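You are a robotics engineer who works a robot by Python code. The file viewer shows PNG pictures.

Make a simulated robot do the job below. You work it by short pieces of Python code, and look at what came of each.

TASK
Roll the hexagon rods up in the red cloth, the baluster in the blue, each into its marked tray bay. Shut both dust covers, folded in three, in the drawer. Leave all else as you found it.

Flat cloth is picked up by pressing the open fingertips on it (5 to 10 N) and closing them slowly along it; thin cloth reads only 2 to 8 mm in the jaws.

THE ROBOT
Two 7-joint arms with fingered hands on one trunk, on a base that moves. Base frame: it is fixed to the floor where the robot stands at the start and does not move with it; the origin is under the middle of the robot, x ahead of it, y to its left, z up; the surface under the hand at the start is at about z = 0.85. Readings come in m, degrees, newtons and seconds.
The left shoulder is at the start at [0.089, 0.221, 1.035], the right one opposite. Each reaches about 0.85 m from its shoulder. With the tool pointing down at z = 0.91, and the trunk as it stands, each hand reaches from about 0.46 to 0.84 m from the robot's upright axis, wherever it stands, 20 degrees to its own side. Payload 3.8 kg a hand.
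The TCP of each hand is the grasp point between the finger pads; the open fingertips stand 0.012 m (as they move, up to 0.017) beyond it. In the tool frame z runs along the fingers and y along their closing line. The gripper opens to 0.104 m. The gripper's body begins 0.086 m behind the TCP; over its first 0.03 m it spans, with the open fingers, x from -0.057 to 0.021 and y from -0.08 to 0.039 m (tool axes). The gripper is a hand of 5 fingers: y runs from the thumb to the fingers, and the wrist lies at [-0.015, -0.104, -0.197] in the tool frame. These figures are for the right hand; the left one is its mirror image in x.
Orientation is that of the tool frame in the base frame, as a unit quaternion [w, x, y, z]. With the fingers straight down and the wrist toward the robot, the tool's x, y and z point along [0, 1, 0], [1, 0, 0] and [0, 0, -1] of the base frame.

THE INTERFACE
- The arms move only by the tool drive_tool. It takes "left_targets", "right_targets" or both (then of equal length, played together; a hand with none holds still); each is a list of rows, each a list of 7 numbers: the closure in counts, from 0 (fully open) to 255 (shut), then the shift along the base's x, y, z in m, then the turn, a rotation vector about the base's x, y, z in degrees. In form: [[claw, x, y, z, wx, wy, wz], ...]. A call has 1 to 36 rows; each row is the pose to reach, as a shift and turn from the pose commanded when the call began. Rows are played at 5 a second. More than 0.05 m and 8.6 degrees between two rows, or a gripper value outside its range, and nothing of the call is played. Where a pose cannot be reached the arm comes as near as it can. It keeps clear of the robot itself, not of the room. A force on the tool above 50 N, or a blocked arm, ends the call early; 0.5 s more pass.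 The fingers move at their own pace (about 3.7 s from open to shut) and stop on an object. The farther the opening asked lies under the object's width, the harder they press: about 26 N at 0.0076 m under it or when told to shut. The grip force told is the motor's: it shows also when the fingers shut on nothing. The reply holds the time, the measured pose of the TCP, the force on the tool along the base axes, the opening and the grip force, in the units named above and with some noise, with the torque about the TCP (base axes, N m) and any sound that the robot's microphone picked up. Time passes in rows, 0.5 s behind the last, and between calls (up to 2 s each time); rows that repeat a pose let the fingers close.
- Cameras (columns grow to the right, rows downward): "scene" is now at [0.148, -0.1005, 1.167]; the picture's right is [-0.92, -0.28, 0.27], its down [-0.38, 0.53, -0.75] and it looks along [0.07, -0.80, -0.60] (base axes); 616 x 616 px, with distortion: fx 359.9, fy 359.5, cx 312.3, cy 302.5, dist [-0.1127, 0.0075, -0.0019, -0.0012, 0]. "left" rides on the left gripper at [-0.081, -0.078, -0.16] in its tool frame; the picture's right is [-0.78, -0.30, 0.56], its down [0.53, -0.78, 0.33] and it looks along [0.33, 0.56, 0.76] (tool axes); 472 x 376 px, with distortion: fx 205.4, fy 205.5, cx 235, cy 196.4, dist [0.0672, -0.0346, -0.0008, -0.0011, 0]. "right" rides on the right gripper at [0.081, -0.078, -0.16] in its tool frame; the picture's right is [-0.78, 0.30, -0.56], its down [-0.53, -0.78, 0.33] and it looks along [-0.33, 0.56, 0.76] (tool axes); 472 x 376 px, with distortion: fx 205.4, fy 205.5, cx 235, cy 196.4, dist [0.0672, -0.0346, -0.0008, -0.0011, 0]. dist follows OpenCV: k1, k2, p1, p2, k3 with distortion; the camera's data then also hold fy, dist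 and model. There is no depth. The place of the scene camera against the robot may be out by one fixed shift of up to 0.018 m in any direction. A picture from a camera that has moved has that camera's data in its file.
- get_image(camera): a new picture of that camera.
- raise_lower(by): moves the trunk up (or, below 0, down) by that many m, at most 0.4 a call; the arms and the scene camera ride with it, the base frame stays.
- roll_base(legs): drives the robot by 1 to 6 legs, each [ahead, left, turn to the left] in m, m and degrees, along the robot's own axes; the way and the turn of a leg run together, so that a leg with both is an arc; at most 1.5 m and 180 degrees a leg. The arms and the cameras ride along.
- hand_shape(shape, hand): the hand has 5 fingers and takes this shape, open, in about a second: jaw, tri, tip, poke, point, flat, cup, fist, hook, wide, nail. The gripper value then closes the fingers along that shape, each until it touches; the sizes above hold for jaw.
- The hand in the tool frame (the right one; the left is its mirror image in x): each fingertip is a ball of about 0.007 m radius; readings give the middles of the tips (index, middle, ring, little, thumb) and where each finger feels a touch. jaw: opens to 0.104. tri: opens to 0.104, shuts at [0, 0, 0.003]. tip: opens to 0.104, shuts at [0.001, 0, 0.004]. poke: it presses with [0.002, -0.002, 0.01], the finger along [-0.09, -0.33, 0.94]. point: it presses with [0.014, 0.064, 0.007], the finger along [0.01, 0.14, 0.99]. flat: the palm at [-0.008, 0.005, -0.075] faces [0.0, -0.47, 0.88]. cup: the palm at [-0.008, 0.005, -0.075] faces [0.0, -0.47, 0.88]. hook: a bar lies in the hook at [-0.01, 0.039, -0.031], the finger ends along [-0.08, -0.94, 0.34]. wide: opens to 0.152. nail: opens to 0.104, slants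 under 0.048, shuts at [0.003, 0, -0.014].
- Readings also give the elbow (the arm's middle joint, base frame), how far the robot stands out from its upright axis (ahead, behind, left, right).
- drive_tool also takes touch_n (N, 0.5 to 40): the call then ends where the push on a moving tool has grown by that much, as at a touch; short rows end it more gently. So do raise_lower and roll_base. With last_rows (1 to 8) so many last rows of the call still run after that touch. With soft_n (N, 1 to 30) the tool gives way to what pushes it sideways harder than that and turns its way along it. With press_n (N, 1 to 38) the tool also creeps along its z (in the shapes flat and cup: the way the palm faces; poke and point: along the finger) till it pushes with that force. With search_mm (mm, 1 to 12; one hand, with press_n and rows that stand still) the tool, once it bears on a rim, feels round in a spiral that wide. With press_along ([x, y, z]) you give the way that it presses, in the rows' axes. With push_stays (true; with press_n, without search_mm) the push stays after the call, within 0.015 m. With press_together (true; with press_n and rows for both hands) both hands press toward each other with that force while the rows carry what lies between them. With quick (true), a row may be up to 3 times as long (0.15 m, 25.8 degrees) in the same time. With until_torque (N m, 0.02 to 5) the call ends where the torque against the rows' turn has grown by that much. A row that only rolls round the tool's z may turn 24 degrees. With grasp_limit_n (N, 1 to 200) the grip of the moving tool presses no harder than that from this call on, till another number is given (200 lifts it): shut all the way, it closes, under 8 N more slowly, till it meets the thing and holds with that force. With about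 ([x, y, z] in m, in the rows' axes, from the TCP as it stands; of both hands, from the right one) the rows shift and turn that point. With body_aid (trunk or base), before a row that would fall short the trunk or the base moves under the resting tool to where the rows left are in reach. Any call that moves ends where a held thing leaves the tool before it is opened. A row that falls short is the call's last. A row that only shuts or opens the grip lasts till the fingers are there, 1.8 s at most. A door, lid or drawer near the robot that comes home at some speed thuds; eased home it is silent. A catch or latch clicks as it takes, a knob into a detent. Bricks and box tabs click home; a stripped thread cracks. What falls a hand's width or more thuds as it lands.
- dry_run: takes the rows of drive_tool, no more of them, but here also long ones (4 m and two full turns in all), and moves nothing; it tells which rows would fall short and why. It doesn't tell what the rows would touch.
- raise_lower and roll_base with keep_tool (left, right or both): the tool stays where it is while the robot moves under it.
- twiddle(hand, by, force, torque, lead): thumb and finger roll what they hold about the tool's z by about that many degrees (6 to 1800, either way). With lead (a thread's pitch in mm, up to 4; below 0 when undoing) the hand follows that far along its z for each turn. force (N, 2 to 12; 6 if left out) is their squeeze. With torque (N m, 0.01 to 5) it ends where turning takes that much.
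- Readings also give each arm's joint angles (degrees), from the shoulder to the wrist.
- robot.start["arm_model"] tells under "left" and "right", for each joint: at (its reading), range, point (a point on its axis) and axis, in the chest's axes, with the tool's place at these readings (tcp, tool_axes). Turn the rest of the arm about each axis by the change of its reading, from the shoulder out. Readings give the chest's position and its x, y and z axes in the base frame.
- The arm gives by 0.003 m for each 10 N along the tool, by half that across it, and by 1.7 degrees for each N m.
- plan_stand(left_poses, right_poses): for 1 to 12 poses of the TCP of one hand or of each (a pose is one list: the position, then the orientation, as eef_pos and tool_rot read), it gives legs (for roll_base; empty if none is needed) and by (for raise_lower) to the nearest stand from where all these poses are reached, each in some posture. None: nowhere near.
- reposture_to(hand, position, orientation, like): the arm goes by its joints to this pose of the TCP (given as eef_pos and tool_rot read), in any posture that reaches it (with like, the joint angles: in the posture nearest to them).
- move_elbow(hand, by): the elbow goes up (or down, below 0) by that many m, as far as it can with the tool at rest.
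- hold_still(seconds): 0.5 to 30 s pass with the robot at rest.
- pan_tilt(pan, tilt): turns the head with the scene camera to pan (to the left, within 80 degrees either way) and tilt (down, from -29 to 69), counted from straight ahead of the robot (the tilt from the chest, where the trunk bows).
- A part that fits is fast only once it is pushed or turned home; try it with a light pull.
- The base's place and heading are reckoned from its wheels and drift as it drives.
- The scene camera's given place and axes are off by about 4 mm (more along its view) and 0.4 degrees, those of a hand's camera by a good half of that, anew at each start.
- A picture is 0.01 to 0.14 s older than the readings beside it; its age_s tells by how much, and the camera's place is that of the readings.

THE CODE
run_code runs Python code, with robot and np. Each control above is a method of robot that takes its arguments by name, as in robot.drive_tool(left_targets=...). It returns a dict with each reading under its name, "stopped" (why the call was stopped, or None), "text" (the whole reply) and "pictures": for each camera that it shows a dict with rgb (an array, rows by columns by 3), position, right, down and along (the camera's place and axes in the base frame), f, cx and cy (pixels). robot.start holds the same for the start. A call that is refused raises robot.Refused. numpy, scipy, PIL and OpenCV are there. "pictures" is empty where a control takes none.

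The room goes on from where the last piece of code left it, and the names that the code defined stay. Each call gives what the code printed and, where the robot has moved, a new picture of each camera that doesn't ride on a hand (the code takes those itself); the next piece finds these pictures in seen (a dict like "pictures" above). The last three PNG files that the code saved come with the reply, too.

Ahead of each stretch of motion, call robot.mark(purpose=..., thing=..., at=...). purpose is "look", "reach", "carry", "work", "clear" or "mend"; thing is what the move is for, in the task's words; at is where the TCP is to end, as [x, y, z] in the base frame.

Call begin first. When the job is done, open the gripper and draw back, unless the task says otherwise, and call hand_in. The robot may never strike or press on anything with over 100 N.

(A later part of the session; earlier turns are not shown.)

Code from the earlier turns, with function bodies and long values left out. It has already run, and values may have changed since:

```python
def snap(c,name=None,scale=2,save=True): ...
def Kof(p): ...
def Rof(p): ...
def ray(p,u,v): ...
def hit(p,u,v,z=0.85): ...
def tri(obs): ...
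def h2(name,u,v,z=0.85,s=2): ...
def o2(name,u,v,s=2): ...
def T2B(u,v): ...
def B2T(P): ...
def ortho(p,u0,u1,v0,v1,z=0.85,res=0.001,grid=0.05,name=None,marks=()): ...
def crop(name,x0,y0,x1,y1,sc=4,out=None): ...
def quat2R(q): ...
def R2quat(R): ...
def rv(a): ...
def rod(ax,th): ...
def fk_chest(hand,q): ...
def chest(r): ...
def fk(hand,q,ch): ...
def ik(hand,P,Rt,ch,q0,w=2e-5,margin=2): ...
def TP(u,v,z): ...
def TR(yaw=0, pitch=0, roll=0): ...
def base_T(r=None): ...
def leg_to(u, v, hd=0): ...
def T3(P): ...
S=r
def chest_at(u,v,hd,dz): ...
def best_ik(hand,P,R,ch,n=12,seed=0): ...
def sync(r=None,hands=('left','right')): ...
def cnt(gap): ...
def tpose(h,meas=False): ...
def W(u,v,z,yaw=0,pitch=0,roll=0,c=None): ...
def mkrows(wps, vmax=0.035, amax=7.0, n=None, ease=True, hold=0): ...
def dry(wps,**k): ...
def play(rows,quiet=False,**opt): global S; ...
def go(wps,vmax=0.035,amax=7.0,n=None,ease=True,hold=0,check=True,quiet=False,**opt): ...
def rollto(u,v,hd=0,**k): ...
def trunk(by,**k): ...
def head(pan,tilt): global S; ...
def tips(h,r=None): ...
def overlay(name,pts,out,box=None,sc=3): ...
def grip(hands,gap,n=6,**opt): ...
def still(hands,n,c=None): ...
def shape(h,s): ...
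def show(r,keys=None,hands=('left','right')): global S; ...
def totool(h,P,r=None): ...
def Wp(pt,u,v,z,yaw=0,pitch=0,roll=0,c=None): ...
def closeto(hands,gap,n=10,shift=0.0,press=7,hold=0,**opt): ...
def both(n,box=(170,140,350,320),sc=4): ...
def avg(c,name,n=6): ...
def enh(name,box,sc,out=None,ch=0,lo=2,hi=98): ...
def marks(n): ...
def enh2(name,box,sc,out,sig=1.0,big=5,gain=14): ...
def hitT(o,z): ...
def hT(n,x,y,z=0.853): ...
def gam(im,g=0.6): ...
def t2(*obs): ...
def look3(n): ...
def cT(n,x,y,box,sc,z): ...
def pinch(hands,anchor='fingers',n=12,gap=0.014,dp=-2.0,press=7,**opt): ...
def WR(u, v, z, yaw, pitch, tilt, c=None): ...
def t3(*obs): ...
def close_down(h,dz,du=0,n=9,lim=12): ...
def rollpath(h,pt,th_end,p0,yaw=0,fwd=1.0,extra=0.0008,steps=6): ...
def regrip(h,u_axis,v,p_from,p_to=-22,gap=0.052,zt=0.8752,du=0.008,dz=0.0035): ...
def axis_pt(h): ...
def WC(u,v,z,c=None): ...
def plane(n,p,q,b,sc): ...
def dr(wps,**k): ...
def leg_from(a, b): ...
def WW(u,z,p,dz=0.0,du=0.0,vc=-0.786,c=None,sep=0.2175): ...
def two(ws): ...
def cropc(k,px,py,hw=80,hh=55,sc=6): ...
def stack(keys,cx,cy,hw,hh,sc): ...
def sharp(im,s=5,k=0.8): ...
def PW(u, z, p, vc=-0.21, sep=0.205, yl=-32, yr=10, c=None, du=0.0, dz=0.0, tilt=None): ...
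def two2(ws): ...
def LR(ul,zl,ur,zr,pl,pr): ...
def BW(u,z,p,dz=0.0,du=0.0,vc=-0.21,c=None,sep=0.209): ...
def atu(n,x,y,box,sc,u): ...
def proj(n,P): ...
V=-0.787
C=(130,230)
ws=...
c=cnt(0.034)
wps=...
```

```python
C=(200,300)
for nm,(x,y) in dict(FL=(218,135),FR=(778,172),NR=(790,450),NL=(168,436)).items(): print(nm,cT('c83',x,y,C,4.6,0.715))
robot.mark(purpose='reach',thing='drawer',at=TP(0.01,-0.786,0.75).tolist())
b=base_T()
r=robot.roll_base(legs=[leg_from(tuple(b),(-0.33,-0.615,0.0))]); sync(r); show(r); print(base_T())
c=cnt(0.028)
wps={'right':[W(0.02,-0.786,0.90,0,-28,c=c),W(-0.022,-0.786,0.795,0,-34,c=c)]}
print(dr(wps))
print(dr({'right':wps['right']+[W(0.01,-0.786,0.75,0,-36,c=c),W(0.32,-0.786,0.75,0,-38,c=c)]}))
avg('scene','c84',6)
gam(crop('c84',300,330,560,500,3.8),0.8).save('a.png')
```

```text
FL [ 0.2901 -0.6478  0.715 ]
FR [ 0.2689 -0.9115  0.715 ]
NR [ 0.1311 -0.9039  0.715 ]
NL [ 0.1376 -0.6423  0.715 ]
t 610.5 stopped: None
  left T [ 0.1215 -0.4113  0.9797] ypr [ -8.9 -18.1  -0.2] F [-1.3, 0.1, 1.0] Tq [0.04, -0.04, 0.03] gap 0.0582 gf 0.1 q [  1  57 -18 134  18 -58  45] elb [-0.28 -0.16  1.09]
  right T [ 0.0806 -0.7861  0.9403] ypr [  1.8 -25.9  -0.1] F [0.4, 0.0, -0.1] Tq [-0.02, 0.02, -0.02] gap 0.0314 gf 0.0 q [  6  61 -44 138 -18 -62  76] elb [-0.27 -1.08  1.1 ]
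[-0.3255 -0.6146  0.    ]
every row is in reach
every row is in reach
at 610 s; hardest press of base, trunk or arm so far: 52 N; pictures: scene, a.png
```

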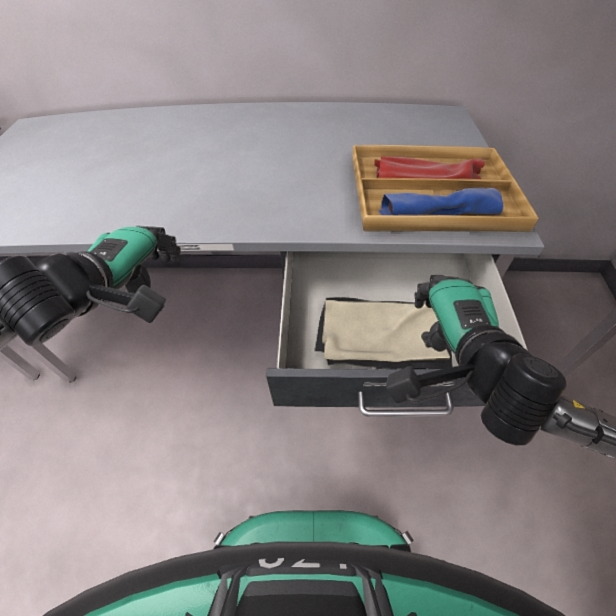

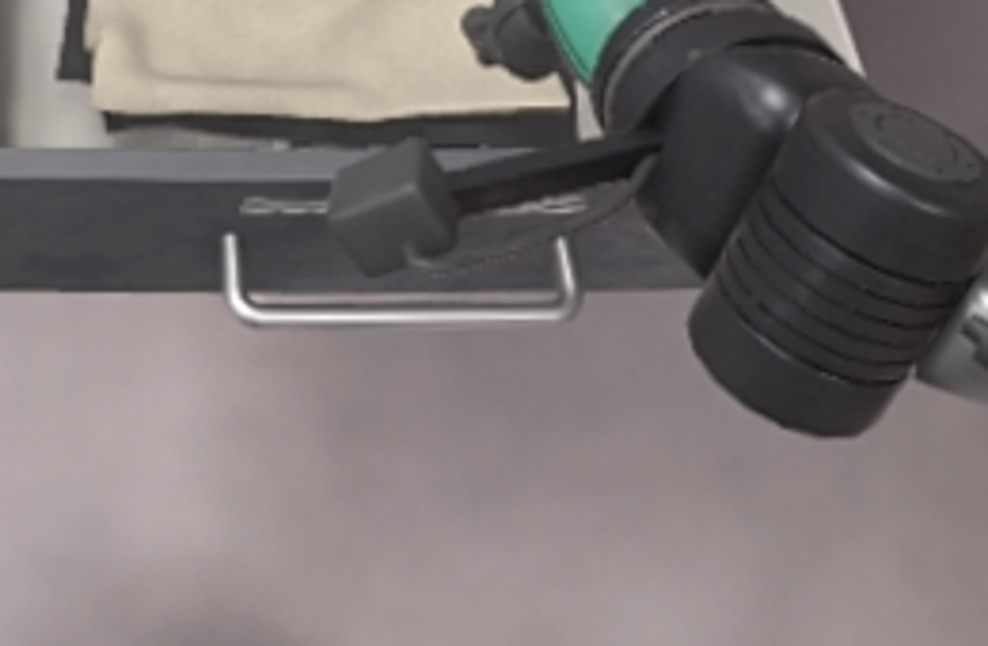

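```python
C=(300,330)
print('bar',cT('c84',260,316,C,3.8,0.758),cT('c84',545,313,C,3.8,0.758),'post',cT('c84',231,236,C,3.8,0.758),cT('c84',560,238,C,3.8,0.758))
print('front outer top',cT('c84',100,180,C,3.8,0.82),'edge',cT('c84',330,244,(0,0),1,0.853))
print(t3(('c84',231,236,C,3.8),('c80',372,578,(130,230),2.8)))
wps={'right':[W(0.015,-0.784,0.895,0,-29,c=c),W(-0.022,-0.782,0.795,0,-35,c=c)]}
r=go(wps,vmax=0.028)
avg('right','r85',6); avg('scene','c85',4); avg('left','l85',4)
gam(crop('r85',0,0,472,376,2),0.8).save('b.png')
gam(crop('c85',300,330,560,500,3.8),0.8).save('a.png')
```

```text
bar [ 0.0057 -0.715   0.758 ] [ 0.0038 -0.8499  0.758 ] post [ 0.0458 -0.7046  0.758 ] [ 0.0414 -0.8651  0.758 ]
front outer top [ 0.0458 -0.6398  0.82  ] edge [ 0.3318 -0.6548  0.853 ]
(array([ 0.045 , -0.7051,  0.7574]), array([0.0011, 0.0011]))
t 612.8 stopped: None
  right T [-0.0218 -0.7828  0.7945] ypr [  0.2 -34.8  -0.1] F [0.3, 1.0, -0.2] Tq [-0.08, -0.01, -0.14] gap 0.0266 gf 0.1 q [-13  52 -58 118 -71 -61 109] elb [-0.34 -1.05  1.06]
at 613 s; hardest press of base, trunk or arm so far: 52 N; pictures: scene, b.png, a.png
```

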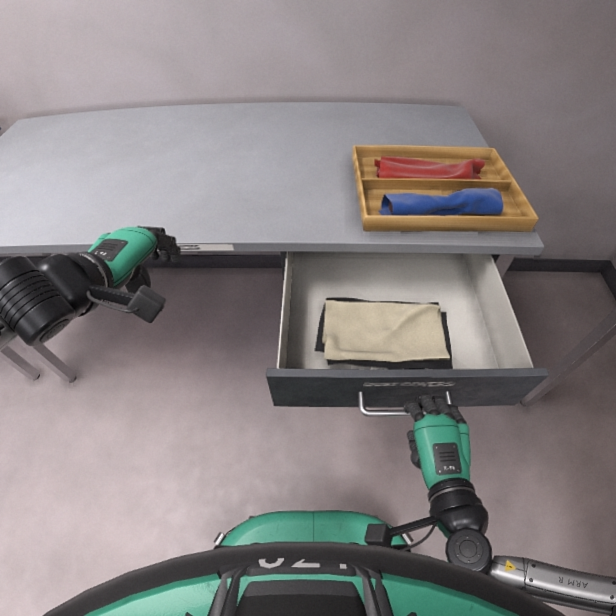

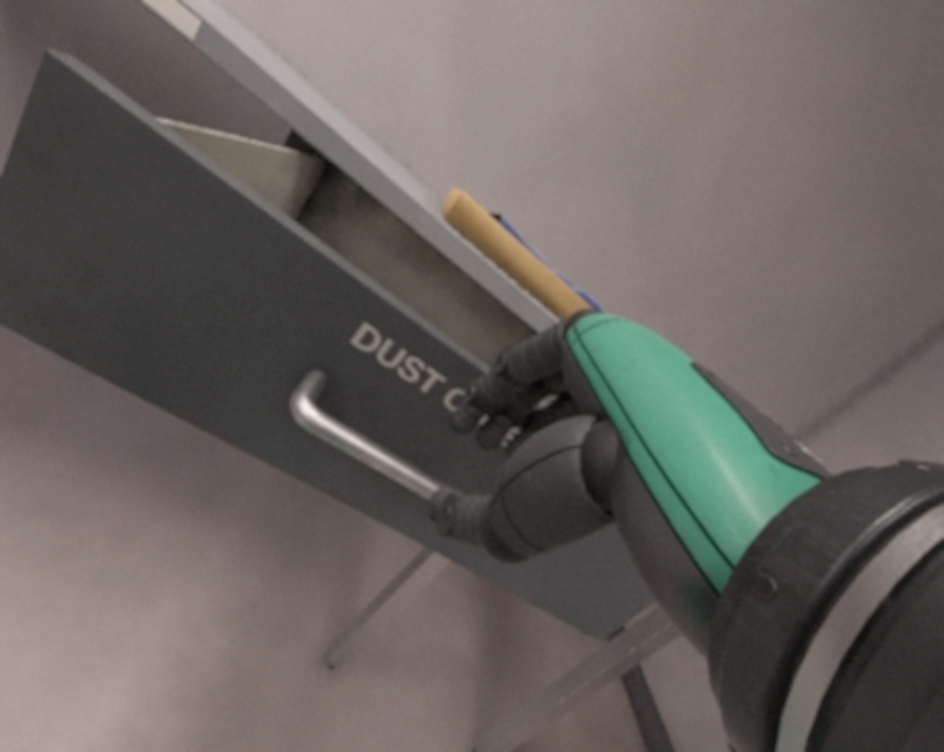

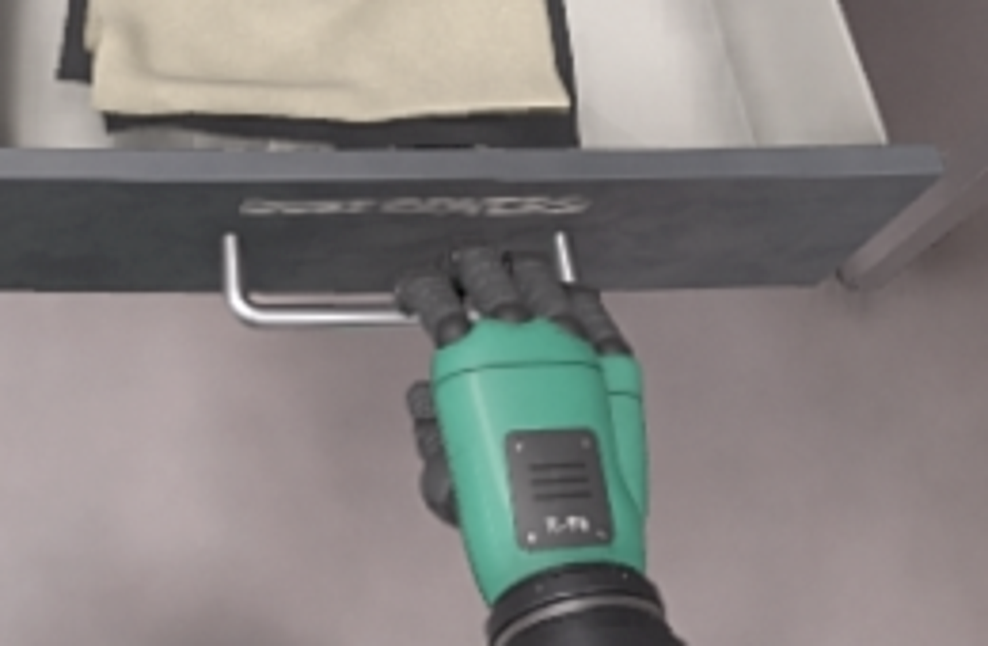

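```python
print('bar by hand cam',hT('r85',370,453,0.758),hT('r85',425,487,0.758),hT('r85',315,420,0.758))
r=go({'right':[W(0.0115,-0.782,0.751,0,-37,c=c)]},vmax=0.014)
r=play(still(['right'],5,255),grasp_limit_n=24)
```

```text
bar by hand cam [ 0.0061 -0.7497  0.758 ] [ 0.0039 -0.7856  0.758 ] [ 0.0077 -0.7173  0.758 ]
t 614.2 stopped: None
  right T [ 0.0114 -0.7828  0.7511] ypr [  0.  -36.7  -0.2] F [0.6, 0.9, -0.3] Tq [-0.07, 0.0, -0.14] gap 0.0266 gf 0.0 q [ -8  45 -58 104 -76 -56 116] elb [-0.33 -1.03  1.04]
t 616.3 stopped: None
  right T [ 0.0139 -0.7835  0.7492] ypr [  0.6 -37.1  -0.6] F [4.8, -0.6, -0.1] Tq [-0.33, 0.07, 0.04] gap 0.0011 gf 23.7 q [ -8  45 -58 103 -76 -56 116] elb [-0.33 -1.03  1.03]
  > right_mean force: [2.76, 0.31, -0.21]
  > right_touch: [[0.0065, 0.0037, -0.0015], [-0.0108, 0.0032, -0.0005], [-0.0272, 0.0039, -0.0009], [-0.0454, 0.003, -0.0062], [0.0013, -0.006, -0.0004]]
at 616 s; hardest press of base, trunk or arm so far: 52 N; pictures: scene
```

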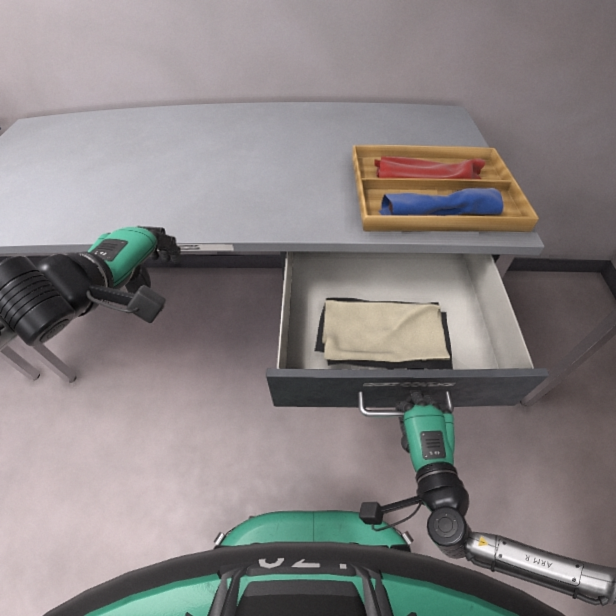

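```python
robot.mark(purpose='work',thing='drawer',at=TP(0.311,-0.786,0.75).tolist())
r=go({'right':[W(0.288,-0.7855,0.7505,0,-38)]},vmax=0.02,soft_n=6)
print(r['text'][:700])
avg('scene','c86',4); avg('right','r86',4)
gam(crop('c86',250,130,560,340,3.2),0.8).save('a.png')
gam(crop('r86',0,0,472,376,2),0.8).save('b.png')
```

```text
t 620.4 stopped: None
  right T [ 0.2812 -0.7869  0.7414] ypr [  0.2 -36.9   0. ] F [-13.2, 2.2, -1.6] Tq [-0.08, -0.23, -0.02] gap 0.0017 gf 23.8 q [ 26  21 -51  57 -72 -28 118] elb [-0.17 -0.92  1.01]
  > right_touch: [-, -, -, [-0.0428, -0.001, -0.015], [-0.0007, -0.0082, -0.0074]]
t: 620.4
left_eef_pos: [0.0271, -0.4292, 0.9799]
left_tool_rot: [0.13, 0.817, 0.554, 0.088]
left_force: [-1.1, -0.2, 0.5]
left_wrist_torque: [0.05, -0.06, 0.05]
left_finger_gap: 0.0582
left_grip_force: 0.0
left_shape: jaw
left_fingertips: [[-0.0059, 0.0369, 0.0047], [0.0108, 0.0377, 0.0042], [0.0273, 0.0372, 0.0], [0.0421, 0.0404, -0.0121], [0.0003, -0.0381, 0.0025]]
left_joint angles: [1.4, 57.0, -17.7, 134.2, 18.0, -57.4, 44.6]
left_elbow: [-0.3061, -0.0901, 1.0911]
right_eef_pos: [0.0999, -0.8296, 0.7414]
right_tool_rot: [0.247, 0.74, 0.593, 0.198]
right_force: [-13.2, 2.2, -1.6]
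right_wrist_torque: [-0.08, -0.23, -0.02]
right_finger_gap: 0.0017
right_grip_force: 23.8
right_shape: jaw
rig
at 620 s; hardest press of base, trunk or arm so far: 52 N; pictures: scene, a.png, b.png
```

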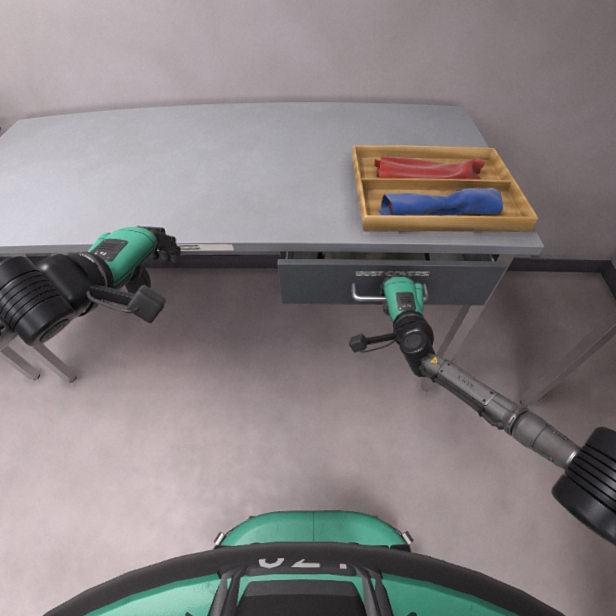

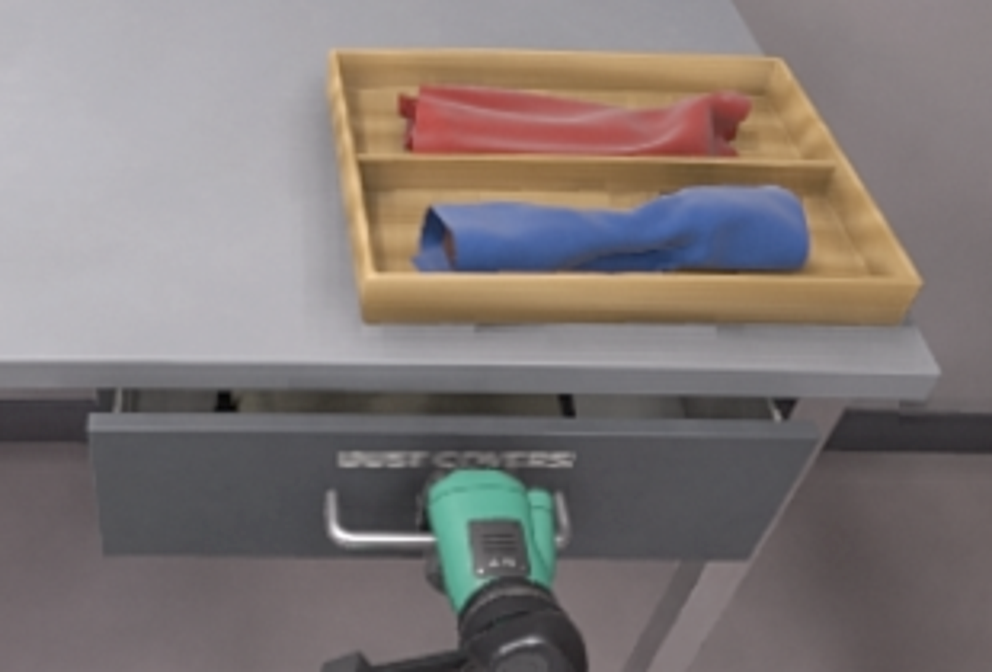

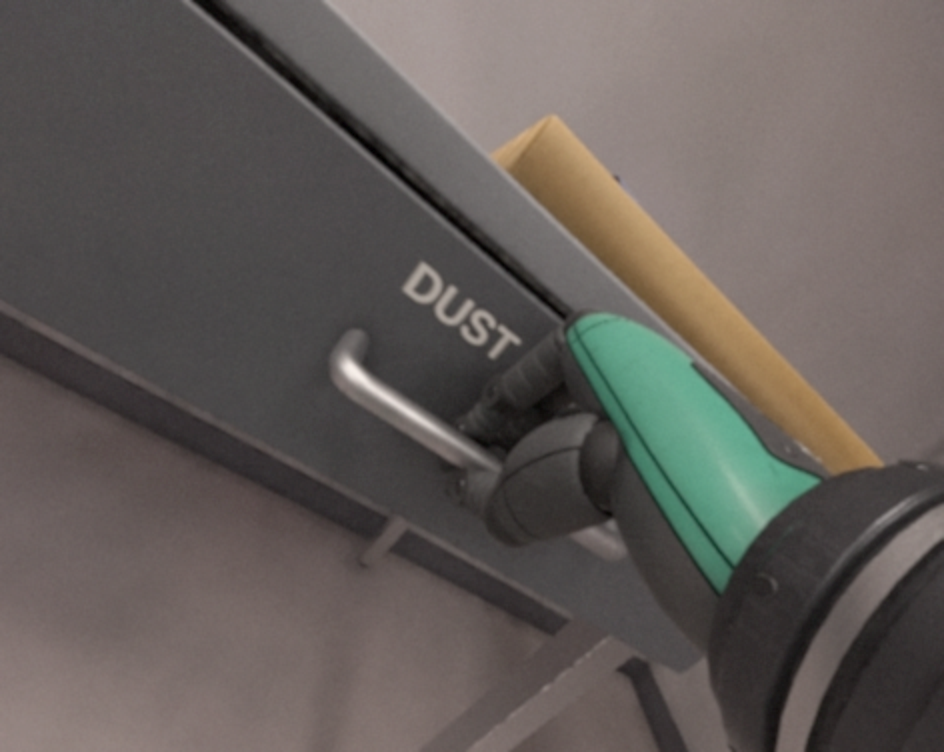

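```python
C=(250,130)
print('front',cT('c86',200,431,C,3.2,0.82),cT('c86',700,437,C,3.2,0.82),'bar',cT('c86',370,539,C,3.2,0.758),hT('r86',400,410,0.758))
sync(S,['right'])
print(tpose('right'),tpose('right',True))
for p in (-37,-42,-46):
    print(p,dr({'right':[W(0.332,-0.787,0.742,0,p)]}))
```

```text
front [ 0.3053 -0.6186  0.82  ] [ 0.3006 -0.9545  0.82  ] bar [ 0.2632 -0.734   0.758 ] [ 0.2629 -0.7402  0.758 ]
(array([ 0.2812, -0.7869,  0.7414]), array([  0.2116, -36.9208,   0.007 ])) (array([ 0.2812, -0.7869,  0.7414]), array([  0.2116, -36.9208,   0.007 ]))
-37 every row is in reach
-42 every row is in reach
-46 every row is in reach
at 620 s; hardest press of base, trunk or arm so far: 52 N; pictures: scene
```

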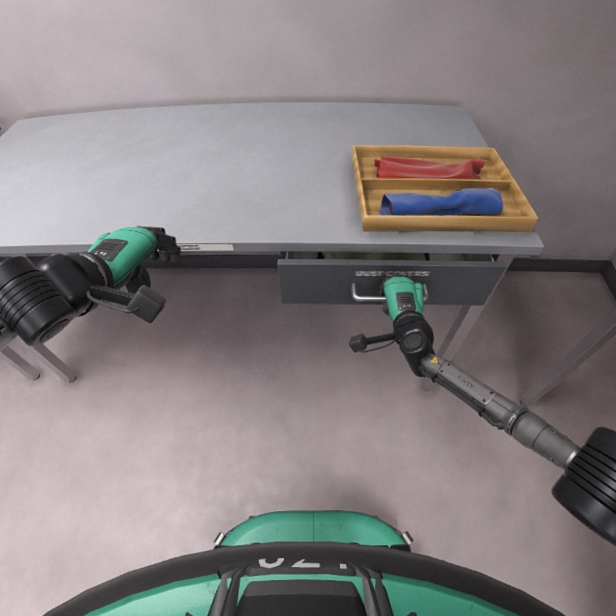

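```python
rows=[[255,*(TP(0.0035*(i+1),0,0)-TP(0,0,0)),0,0,0] for i in range(15)]
r=robot.drive_tool(right_targets=rows,touch_n=12); sync(r,['right']); show(r)
print([l for l in r['text'].split('\n') if 'sound' in l.lower() or 'stop' in l.lower() or 'heard' in l.lower()])
avg('scene','c87',4); avg('right','r87',4)
gam(crop('c87',250,130,560,340,3.2),0.8).save('a.png')
gam(crop('r87',0,0,472,376,2),0.8).save('b.png')
```

```text
t 623.9 stopped: stopped in row 15 (right hand): the force on the tool changed by as much as was asked; the commanded pose now lies on the row's line, as far along as the tool got
  left T [ 0.1225 -0.4124  0.9796] ypr [ -8.9 -18.1  -0. ] F [-1.1, 0.4, 0.4] Tq [-0.02, -0.07, -0.02] gap 0.0582 gf 0.1 q [  1  57 -18 134  18 -57  45] elb [-0.28 -0.16  1.09]
  right T [ 0.3239 -0.7868  0.7361] ypr [  0.2 -37.   -0.1] F [-4.1, 1.3, -0.3] Tq [-0.08, -0.18, -0.03] gap 0.0006 gf 24.7 q [ 36  14 -55  38 -83 -26 134] elb [-0.13 -0.88  1.03]
  > right_touch: [-, -, -, [-0.044, 0.0016, -0.0209], [-0.0013, -0.0091, -0.0208]]
  > heard: thud
['heard: thud', 'stops so far: 1', "stopped in row 15 (right hand): the force on the tool changed by as much as was asked; the commanded pose now lies on the row's line, as far along as the tool got"]
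at 624 s; hardest press of base, trunk or arm so far: 52 N; pictures: scene, a.png, b.png
```

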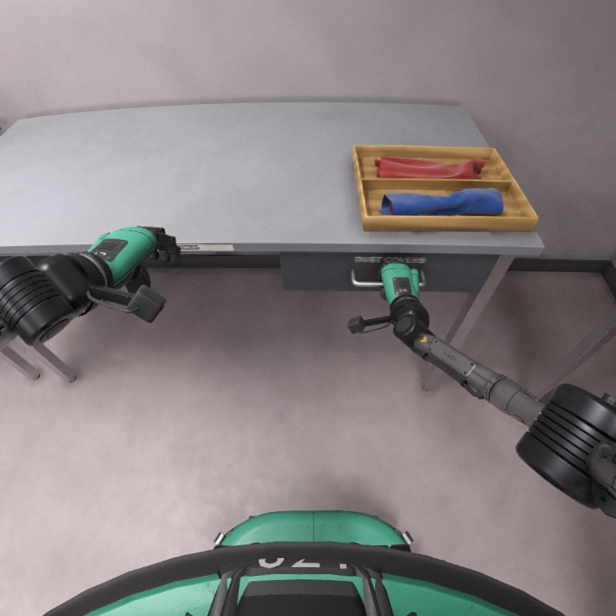

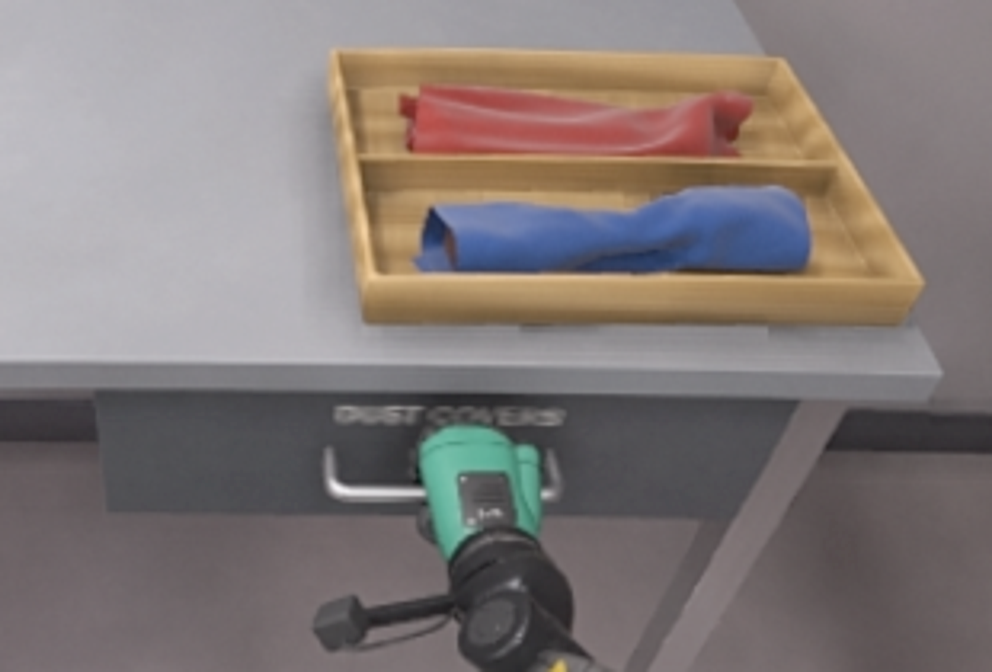

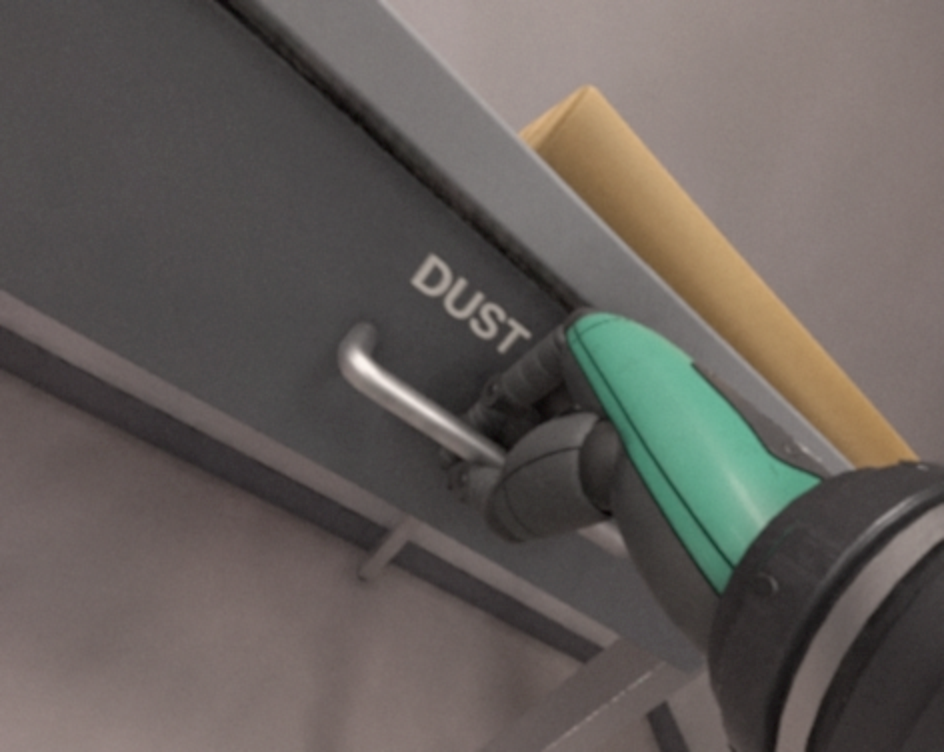

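```python
print('bar',cT('c87',370,492,(250,130),3.2,0.758),hT('r87',410,405,0.758))
robot.mark(purpose='clear',thing='drawer',at=TP(0.13,-0.83,0.95).tolist())
c=cnt(0.028)
r=go({'right':[W(0.3135,-0.787,0.745,0,-37,c=c)]},n=6,ease=False)
r=go({'right':[W(0.285,-0.787,0.783,0,-37,c=c),W(0.21,-0.80,0.87,0,-30,c=cnt(0.05)),W(0.14,-0.83,0.96,4,-20,c=cnt(0.08))]},vmax=0.03)
avg('scene','c88',10); avg('right','r88',6); avg('left','l88',6)
sharp(gam(crop('c88',250,130,560,340,3.2),0.8),4).save('a.png')
gam(crop('r88',0,0,472,376,2),0.8).save('b.png')
gam(crop('l88',0,0,472,376,2),0.8).save('c.png')
```

```text
bar [ 0.306  -0.7375  0.758 ] [ 0.3023 -0.7411  0.758 ]
t 625.7 stopped: None
  right T [ 0.3127 -0.7869  0.7463] ypr [  0.1 -36.8  -0. ] F [-8.8, 2.1, -3.7] Tq [-0.05, -0.25, -0.23] gap 0.0294 gf 0.1 q [ 32  17 -52  48 -76 -26 123] elb [-0.15 -0.9   1.02]
  > right_touch: [-, [-0.0112, 0.0411, -0.0023], -, -, -]
t 628.6 stopped: None
  right T [ 0.1424 -0.8298  0.9626] ypr [  3.8 -19.7   0.2] F [0.8, 0.6, -0.8] Tq [-0.07, -0.02, -0.08] gap 0.0804 gf 0.1 q [ 23  68 -45 130  10 -54  67] elb [-0.24 -1.1   1.15]
at 629 s; hardest press of base, trunk or arm so far: 52 N; pictures: scene, a.png, b.png, c.png
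```

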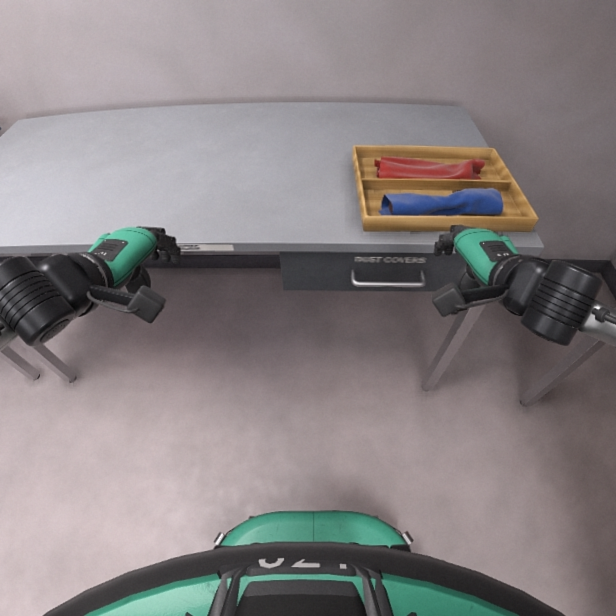

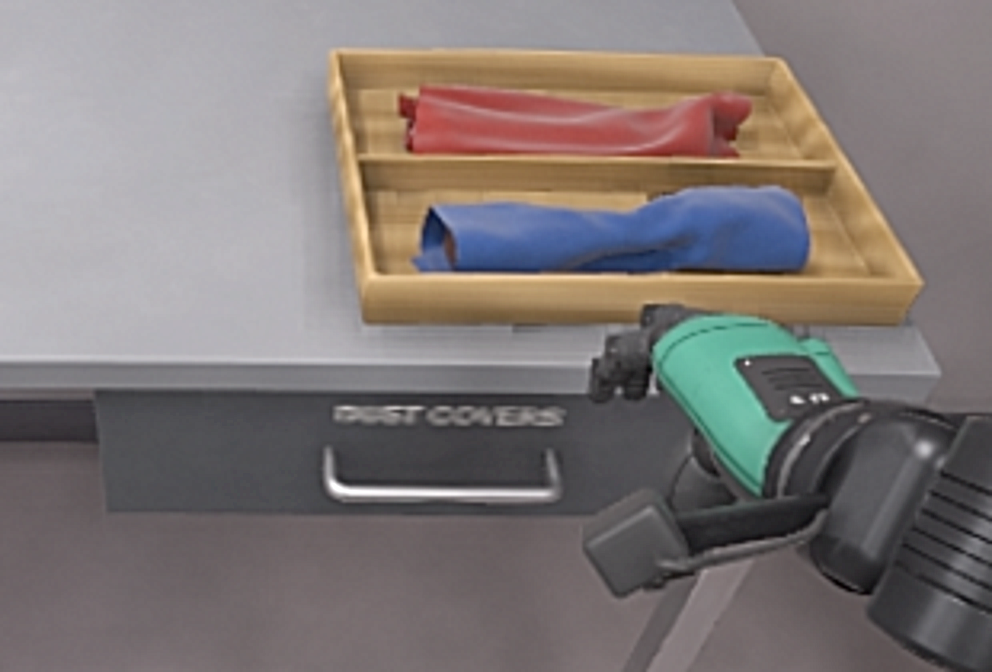

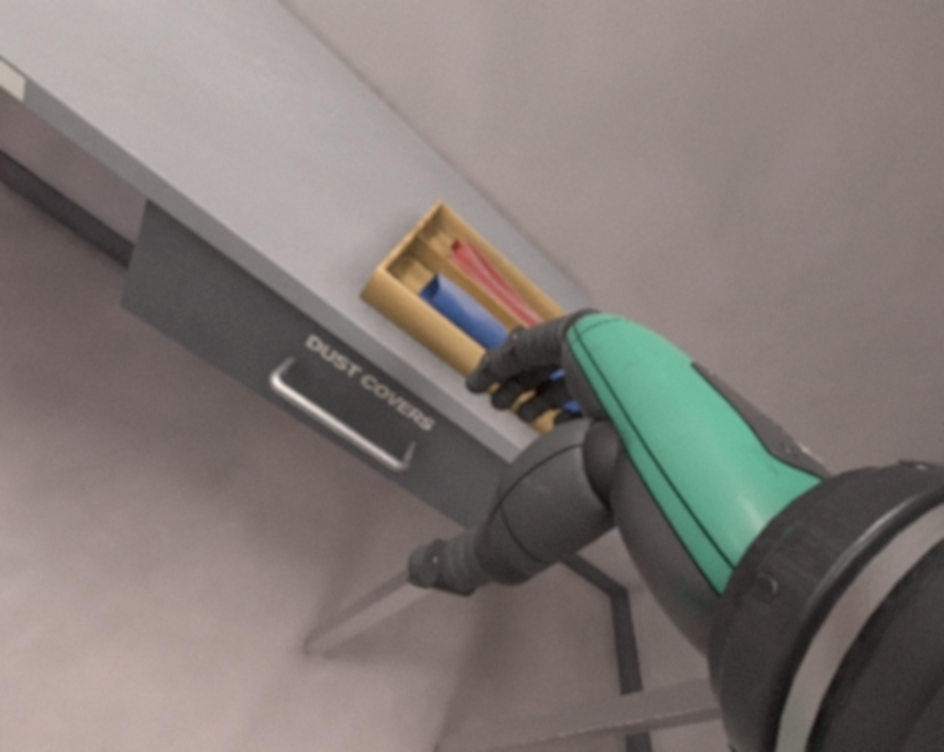

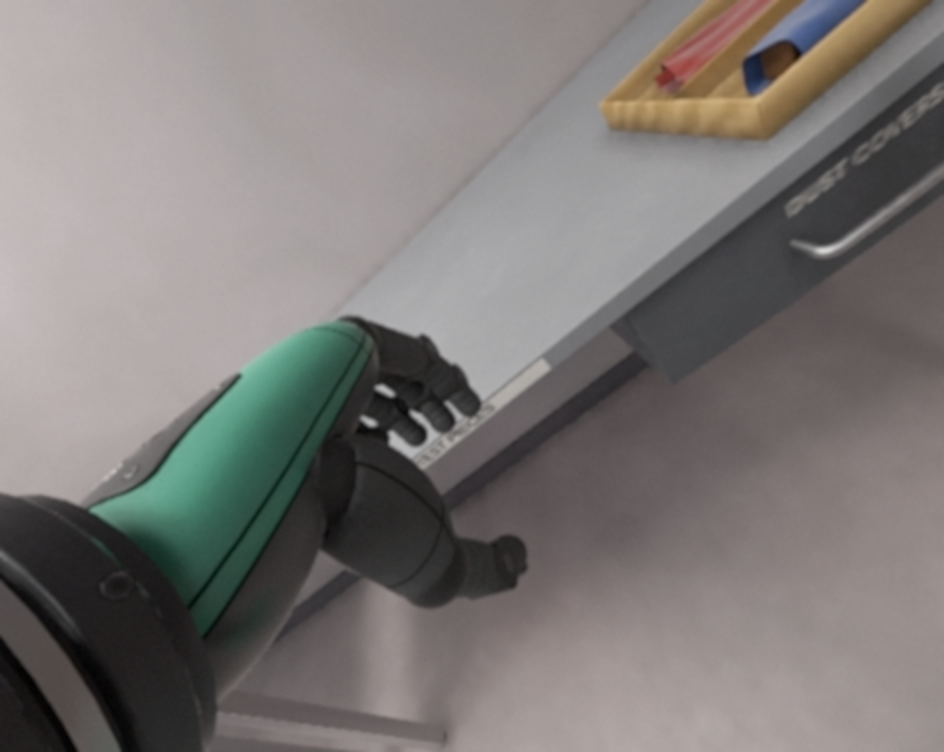

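```python
C=(250,130)
print('bar',cT('c88',370,492,C,3.2,0.758),cT('c88',530,494,C,3.2,0.758),'edge',cT('c88',400,362,C,3.2,0.853))
print('post',t3(('c88',329,449,C,3.2),('r88',291,357,(0,0),2),('l88',793,243,(0,0),2)))
show(S)
```

```text
bar [ 0.3059 -0.7377  0.758 ] [ 0.304  -0.8516  0.758 ] edge [ 0.3367 -0.7495  0.853 ]
post (array([ 0.3341, -0.7124,  0.7706]), array([0.0029, 0.006 , 0.0066]))
t 628.6 stopped: None
  left T [ 0.1223 -0.4121  0.9797] ypr [ -8.9 -18.1  -0. ] F [-1.2, -0.2, 0.5] Tq [0.05, -0.07, 0.05] gap 0.0582 gf 0.1 q [  1  57 -18 134  18 -57  45] elb [-0.28 -0.16  1.09]
  right T [ 0.1424 -0.8298  0.9626] ypr [  3.8 -19.7   0.2] F [0.8, 0.6, -0.8] Tq [-0.07, -0.02, -0.08] gap 0.0804 gf 0.1 q [ 23  68 -45 130  10 -54  67] elb [-0.24 -1.1   1.15]
at 629 s; hardest press of base, trunk or arm so far: 52 N; pictures: none, as the robot has not moved
```

Request:
hand_in()

```text
Handed in.
```

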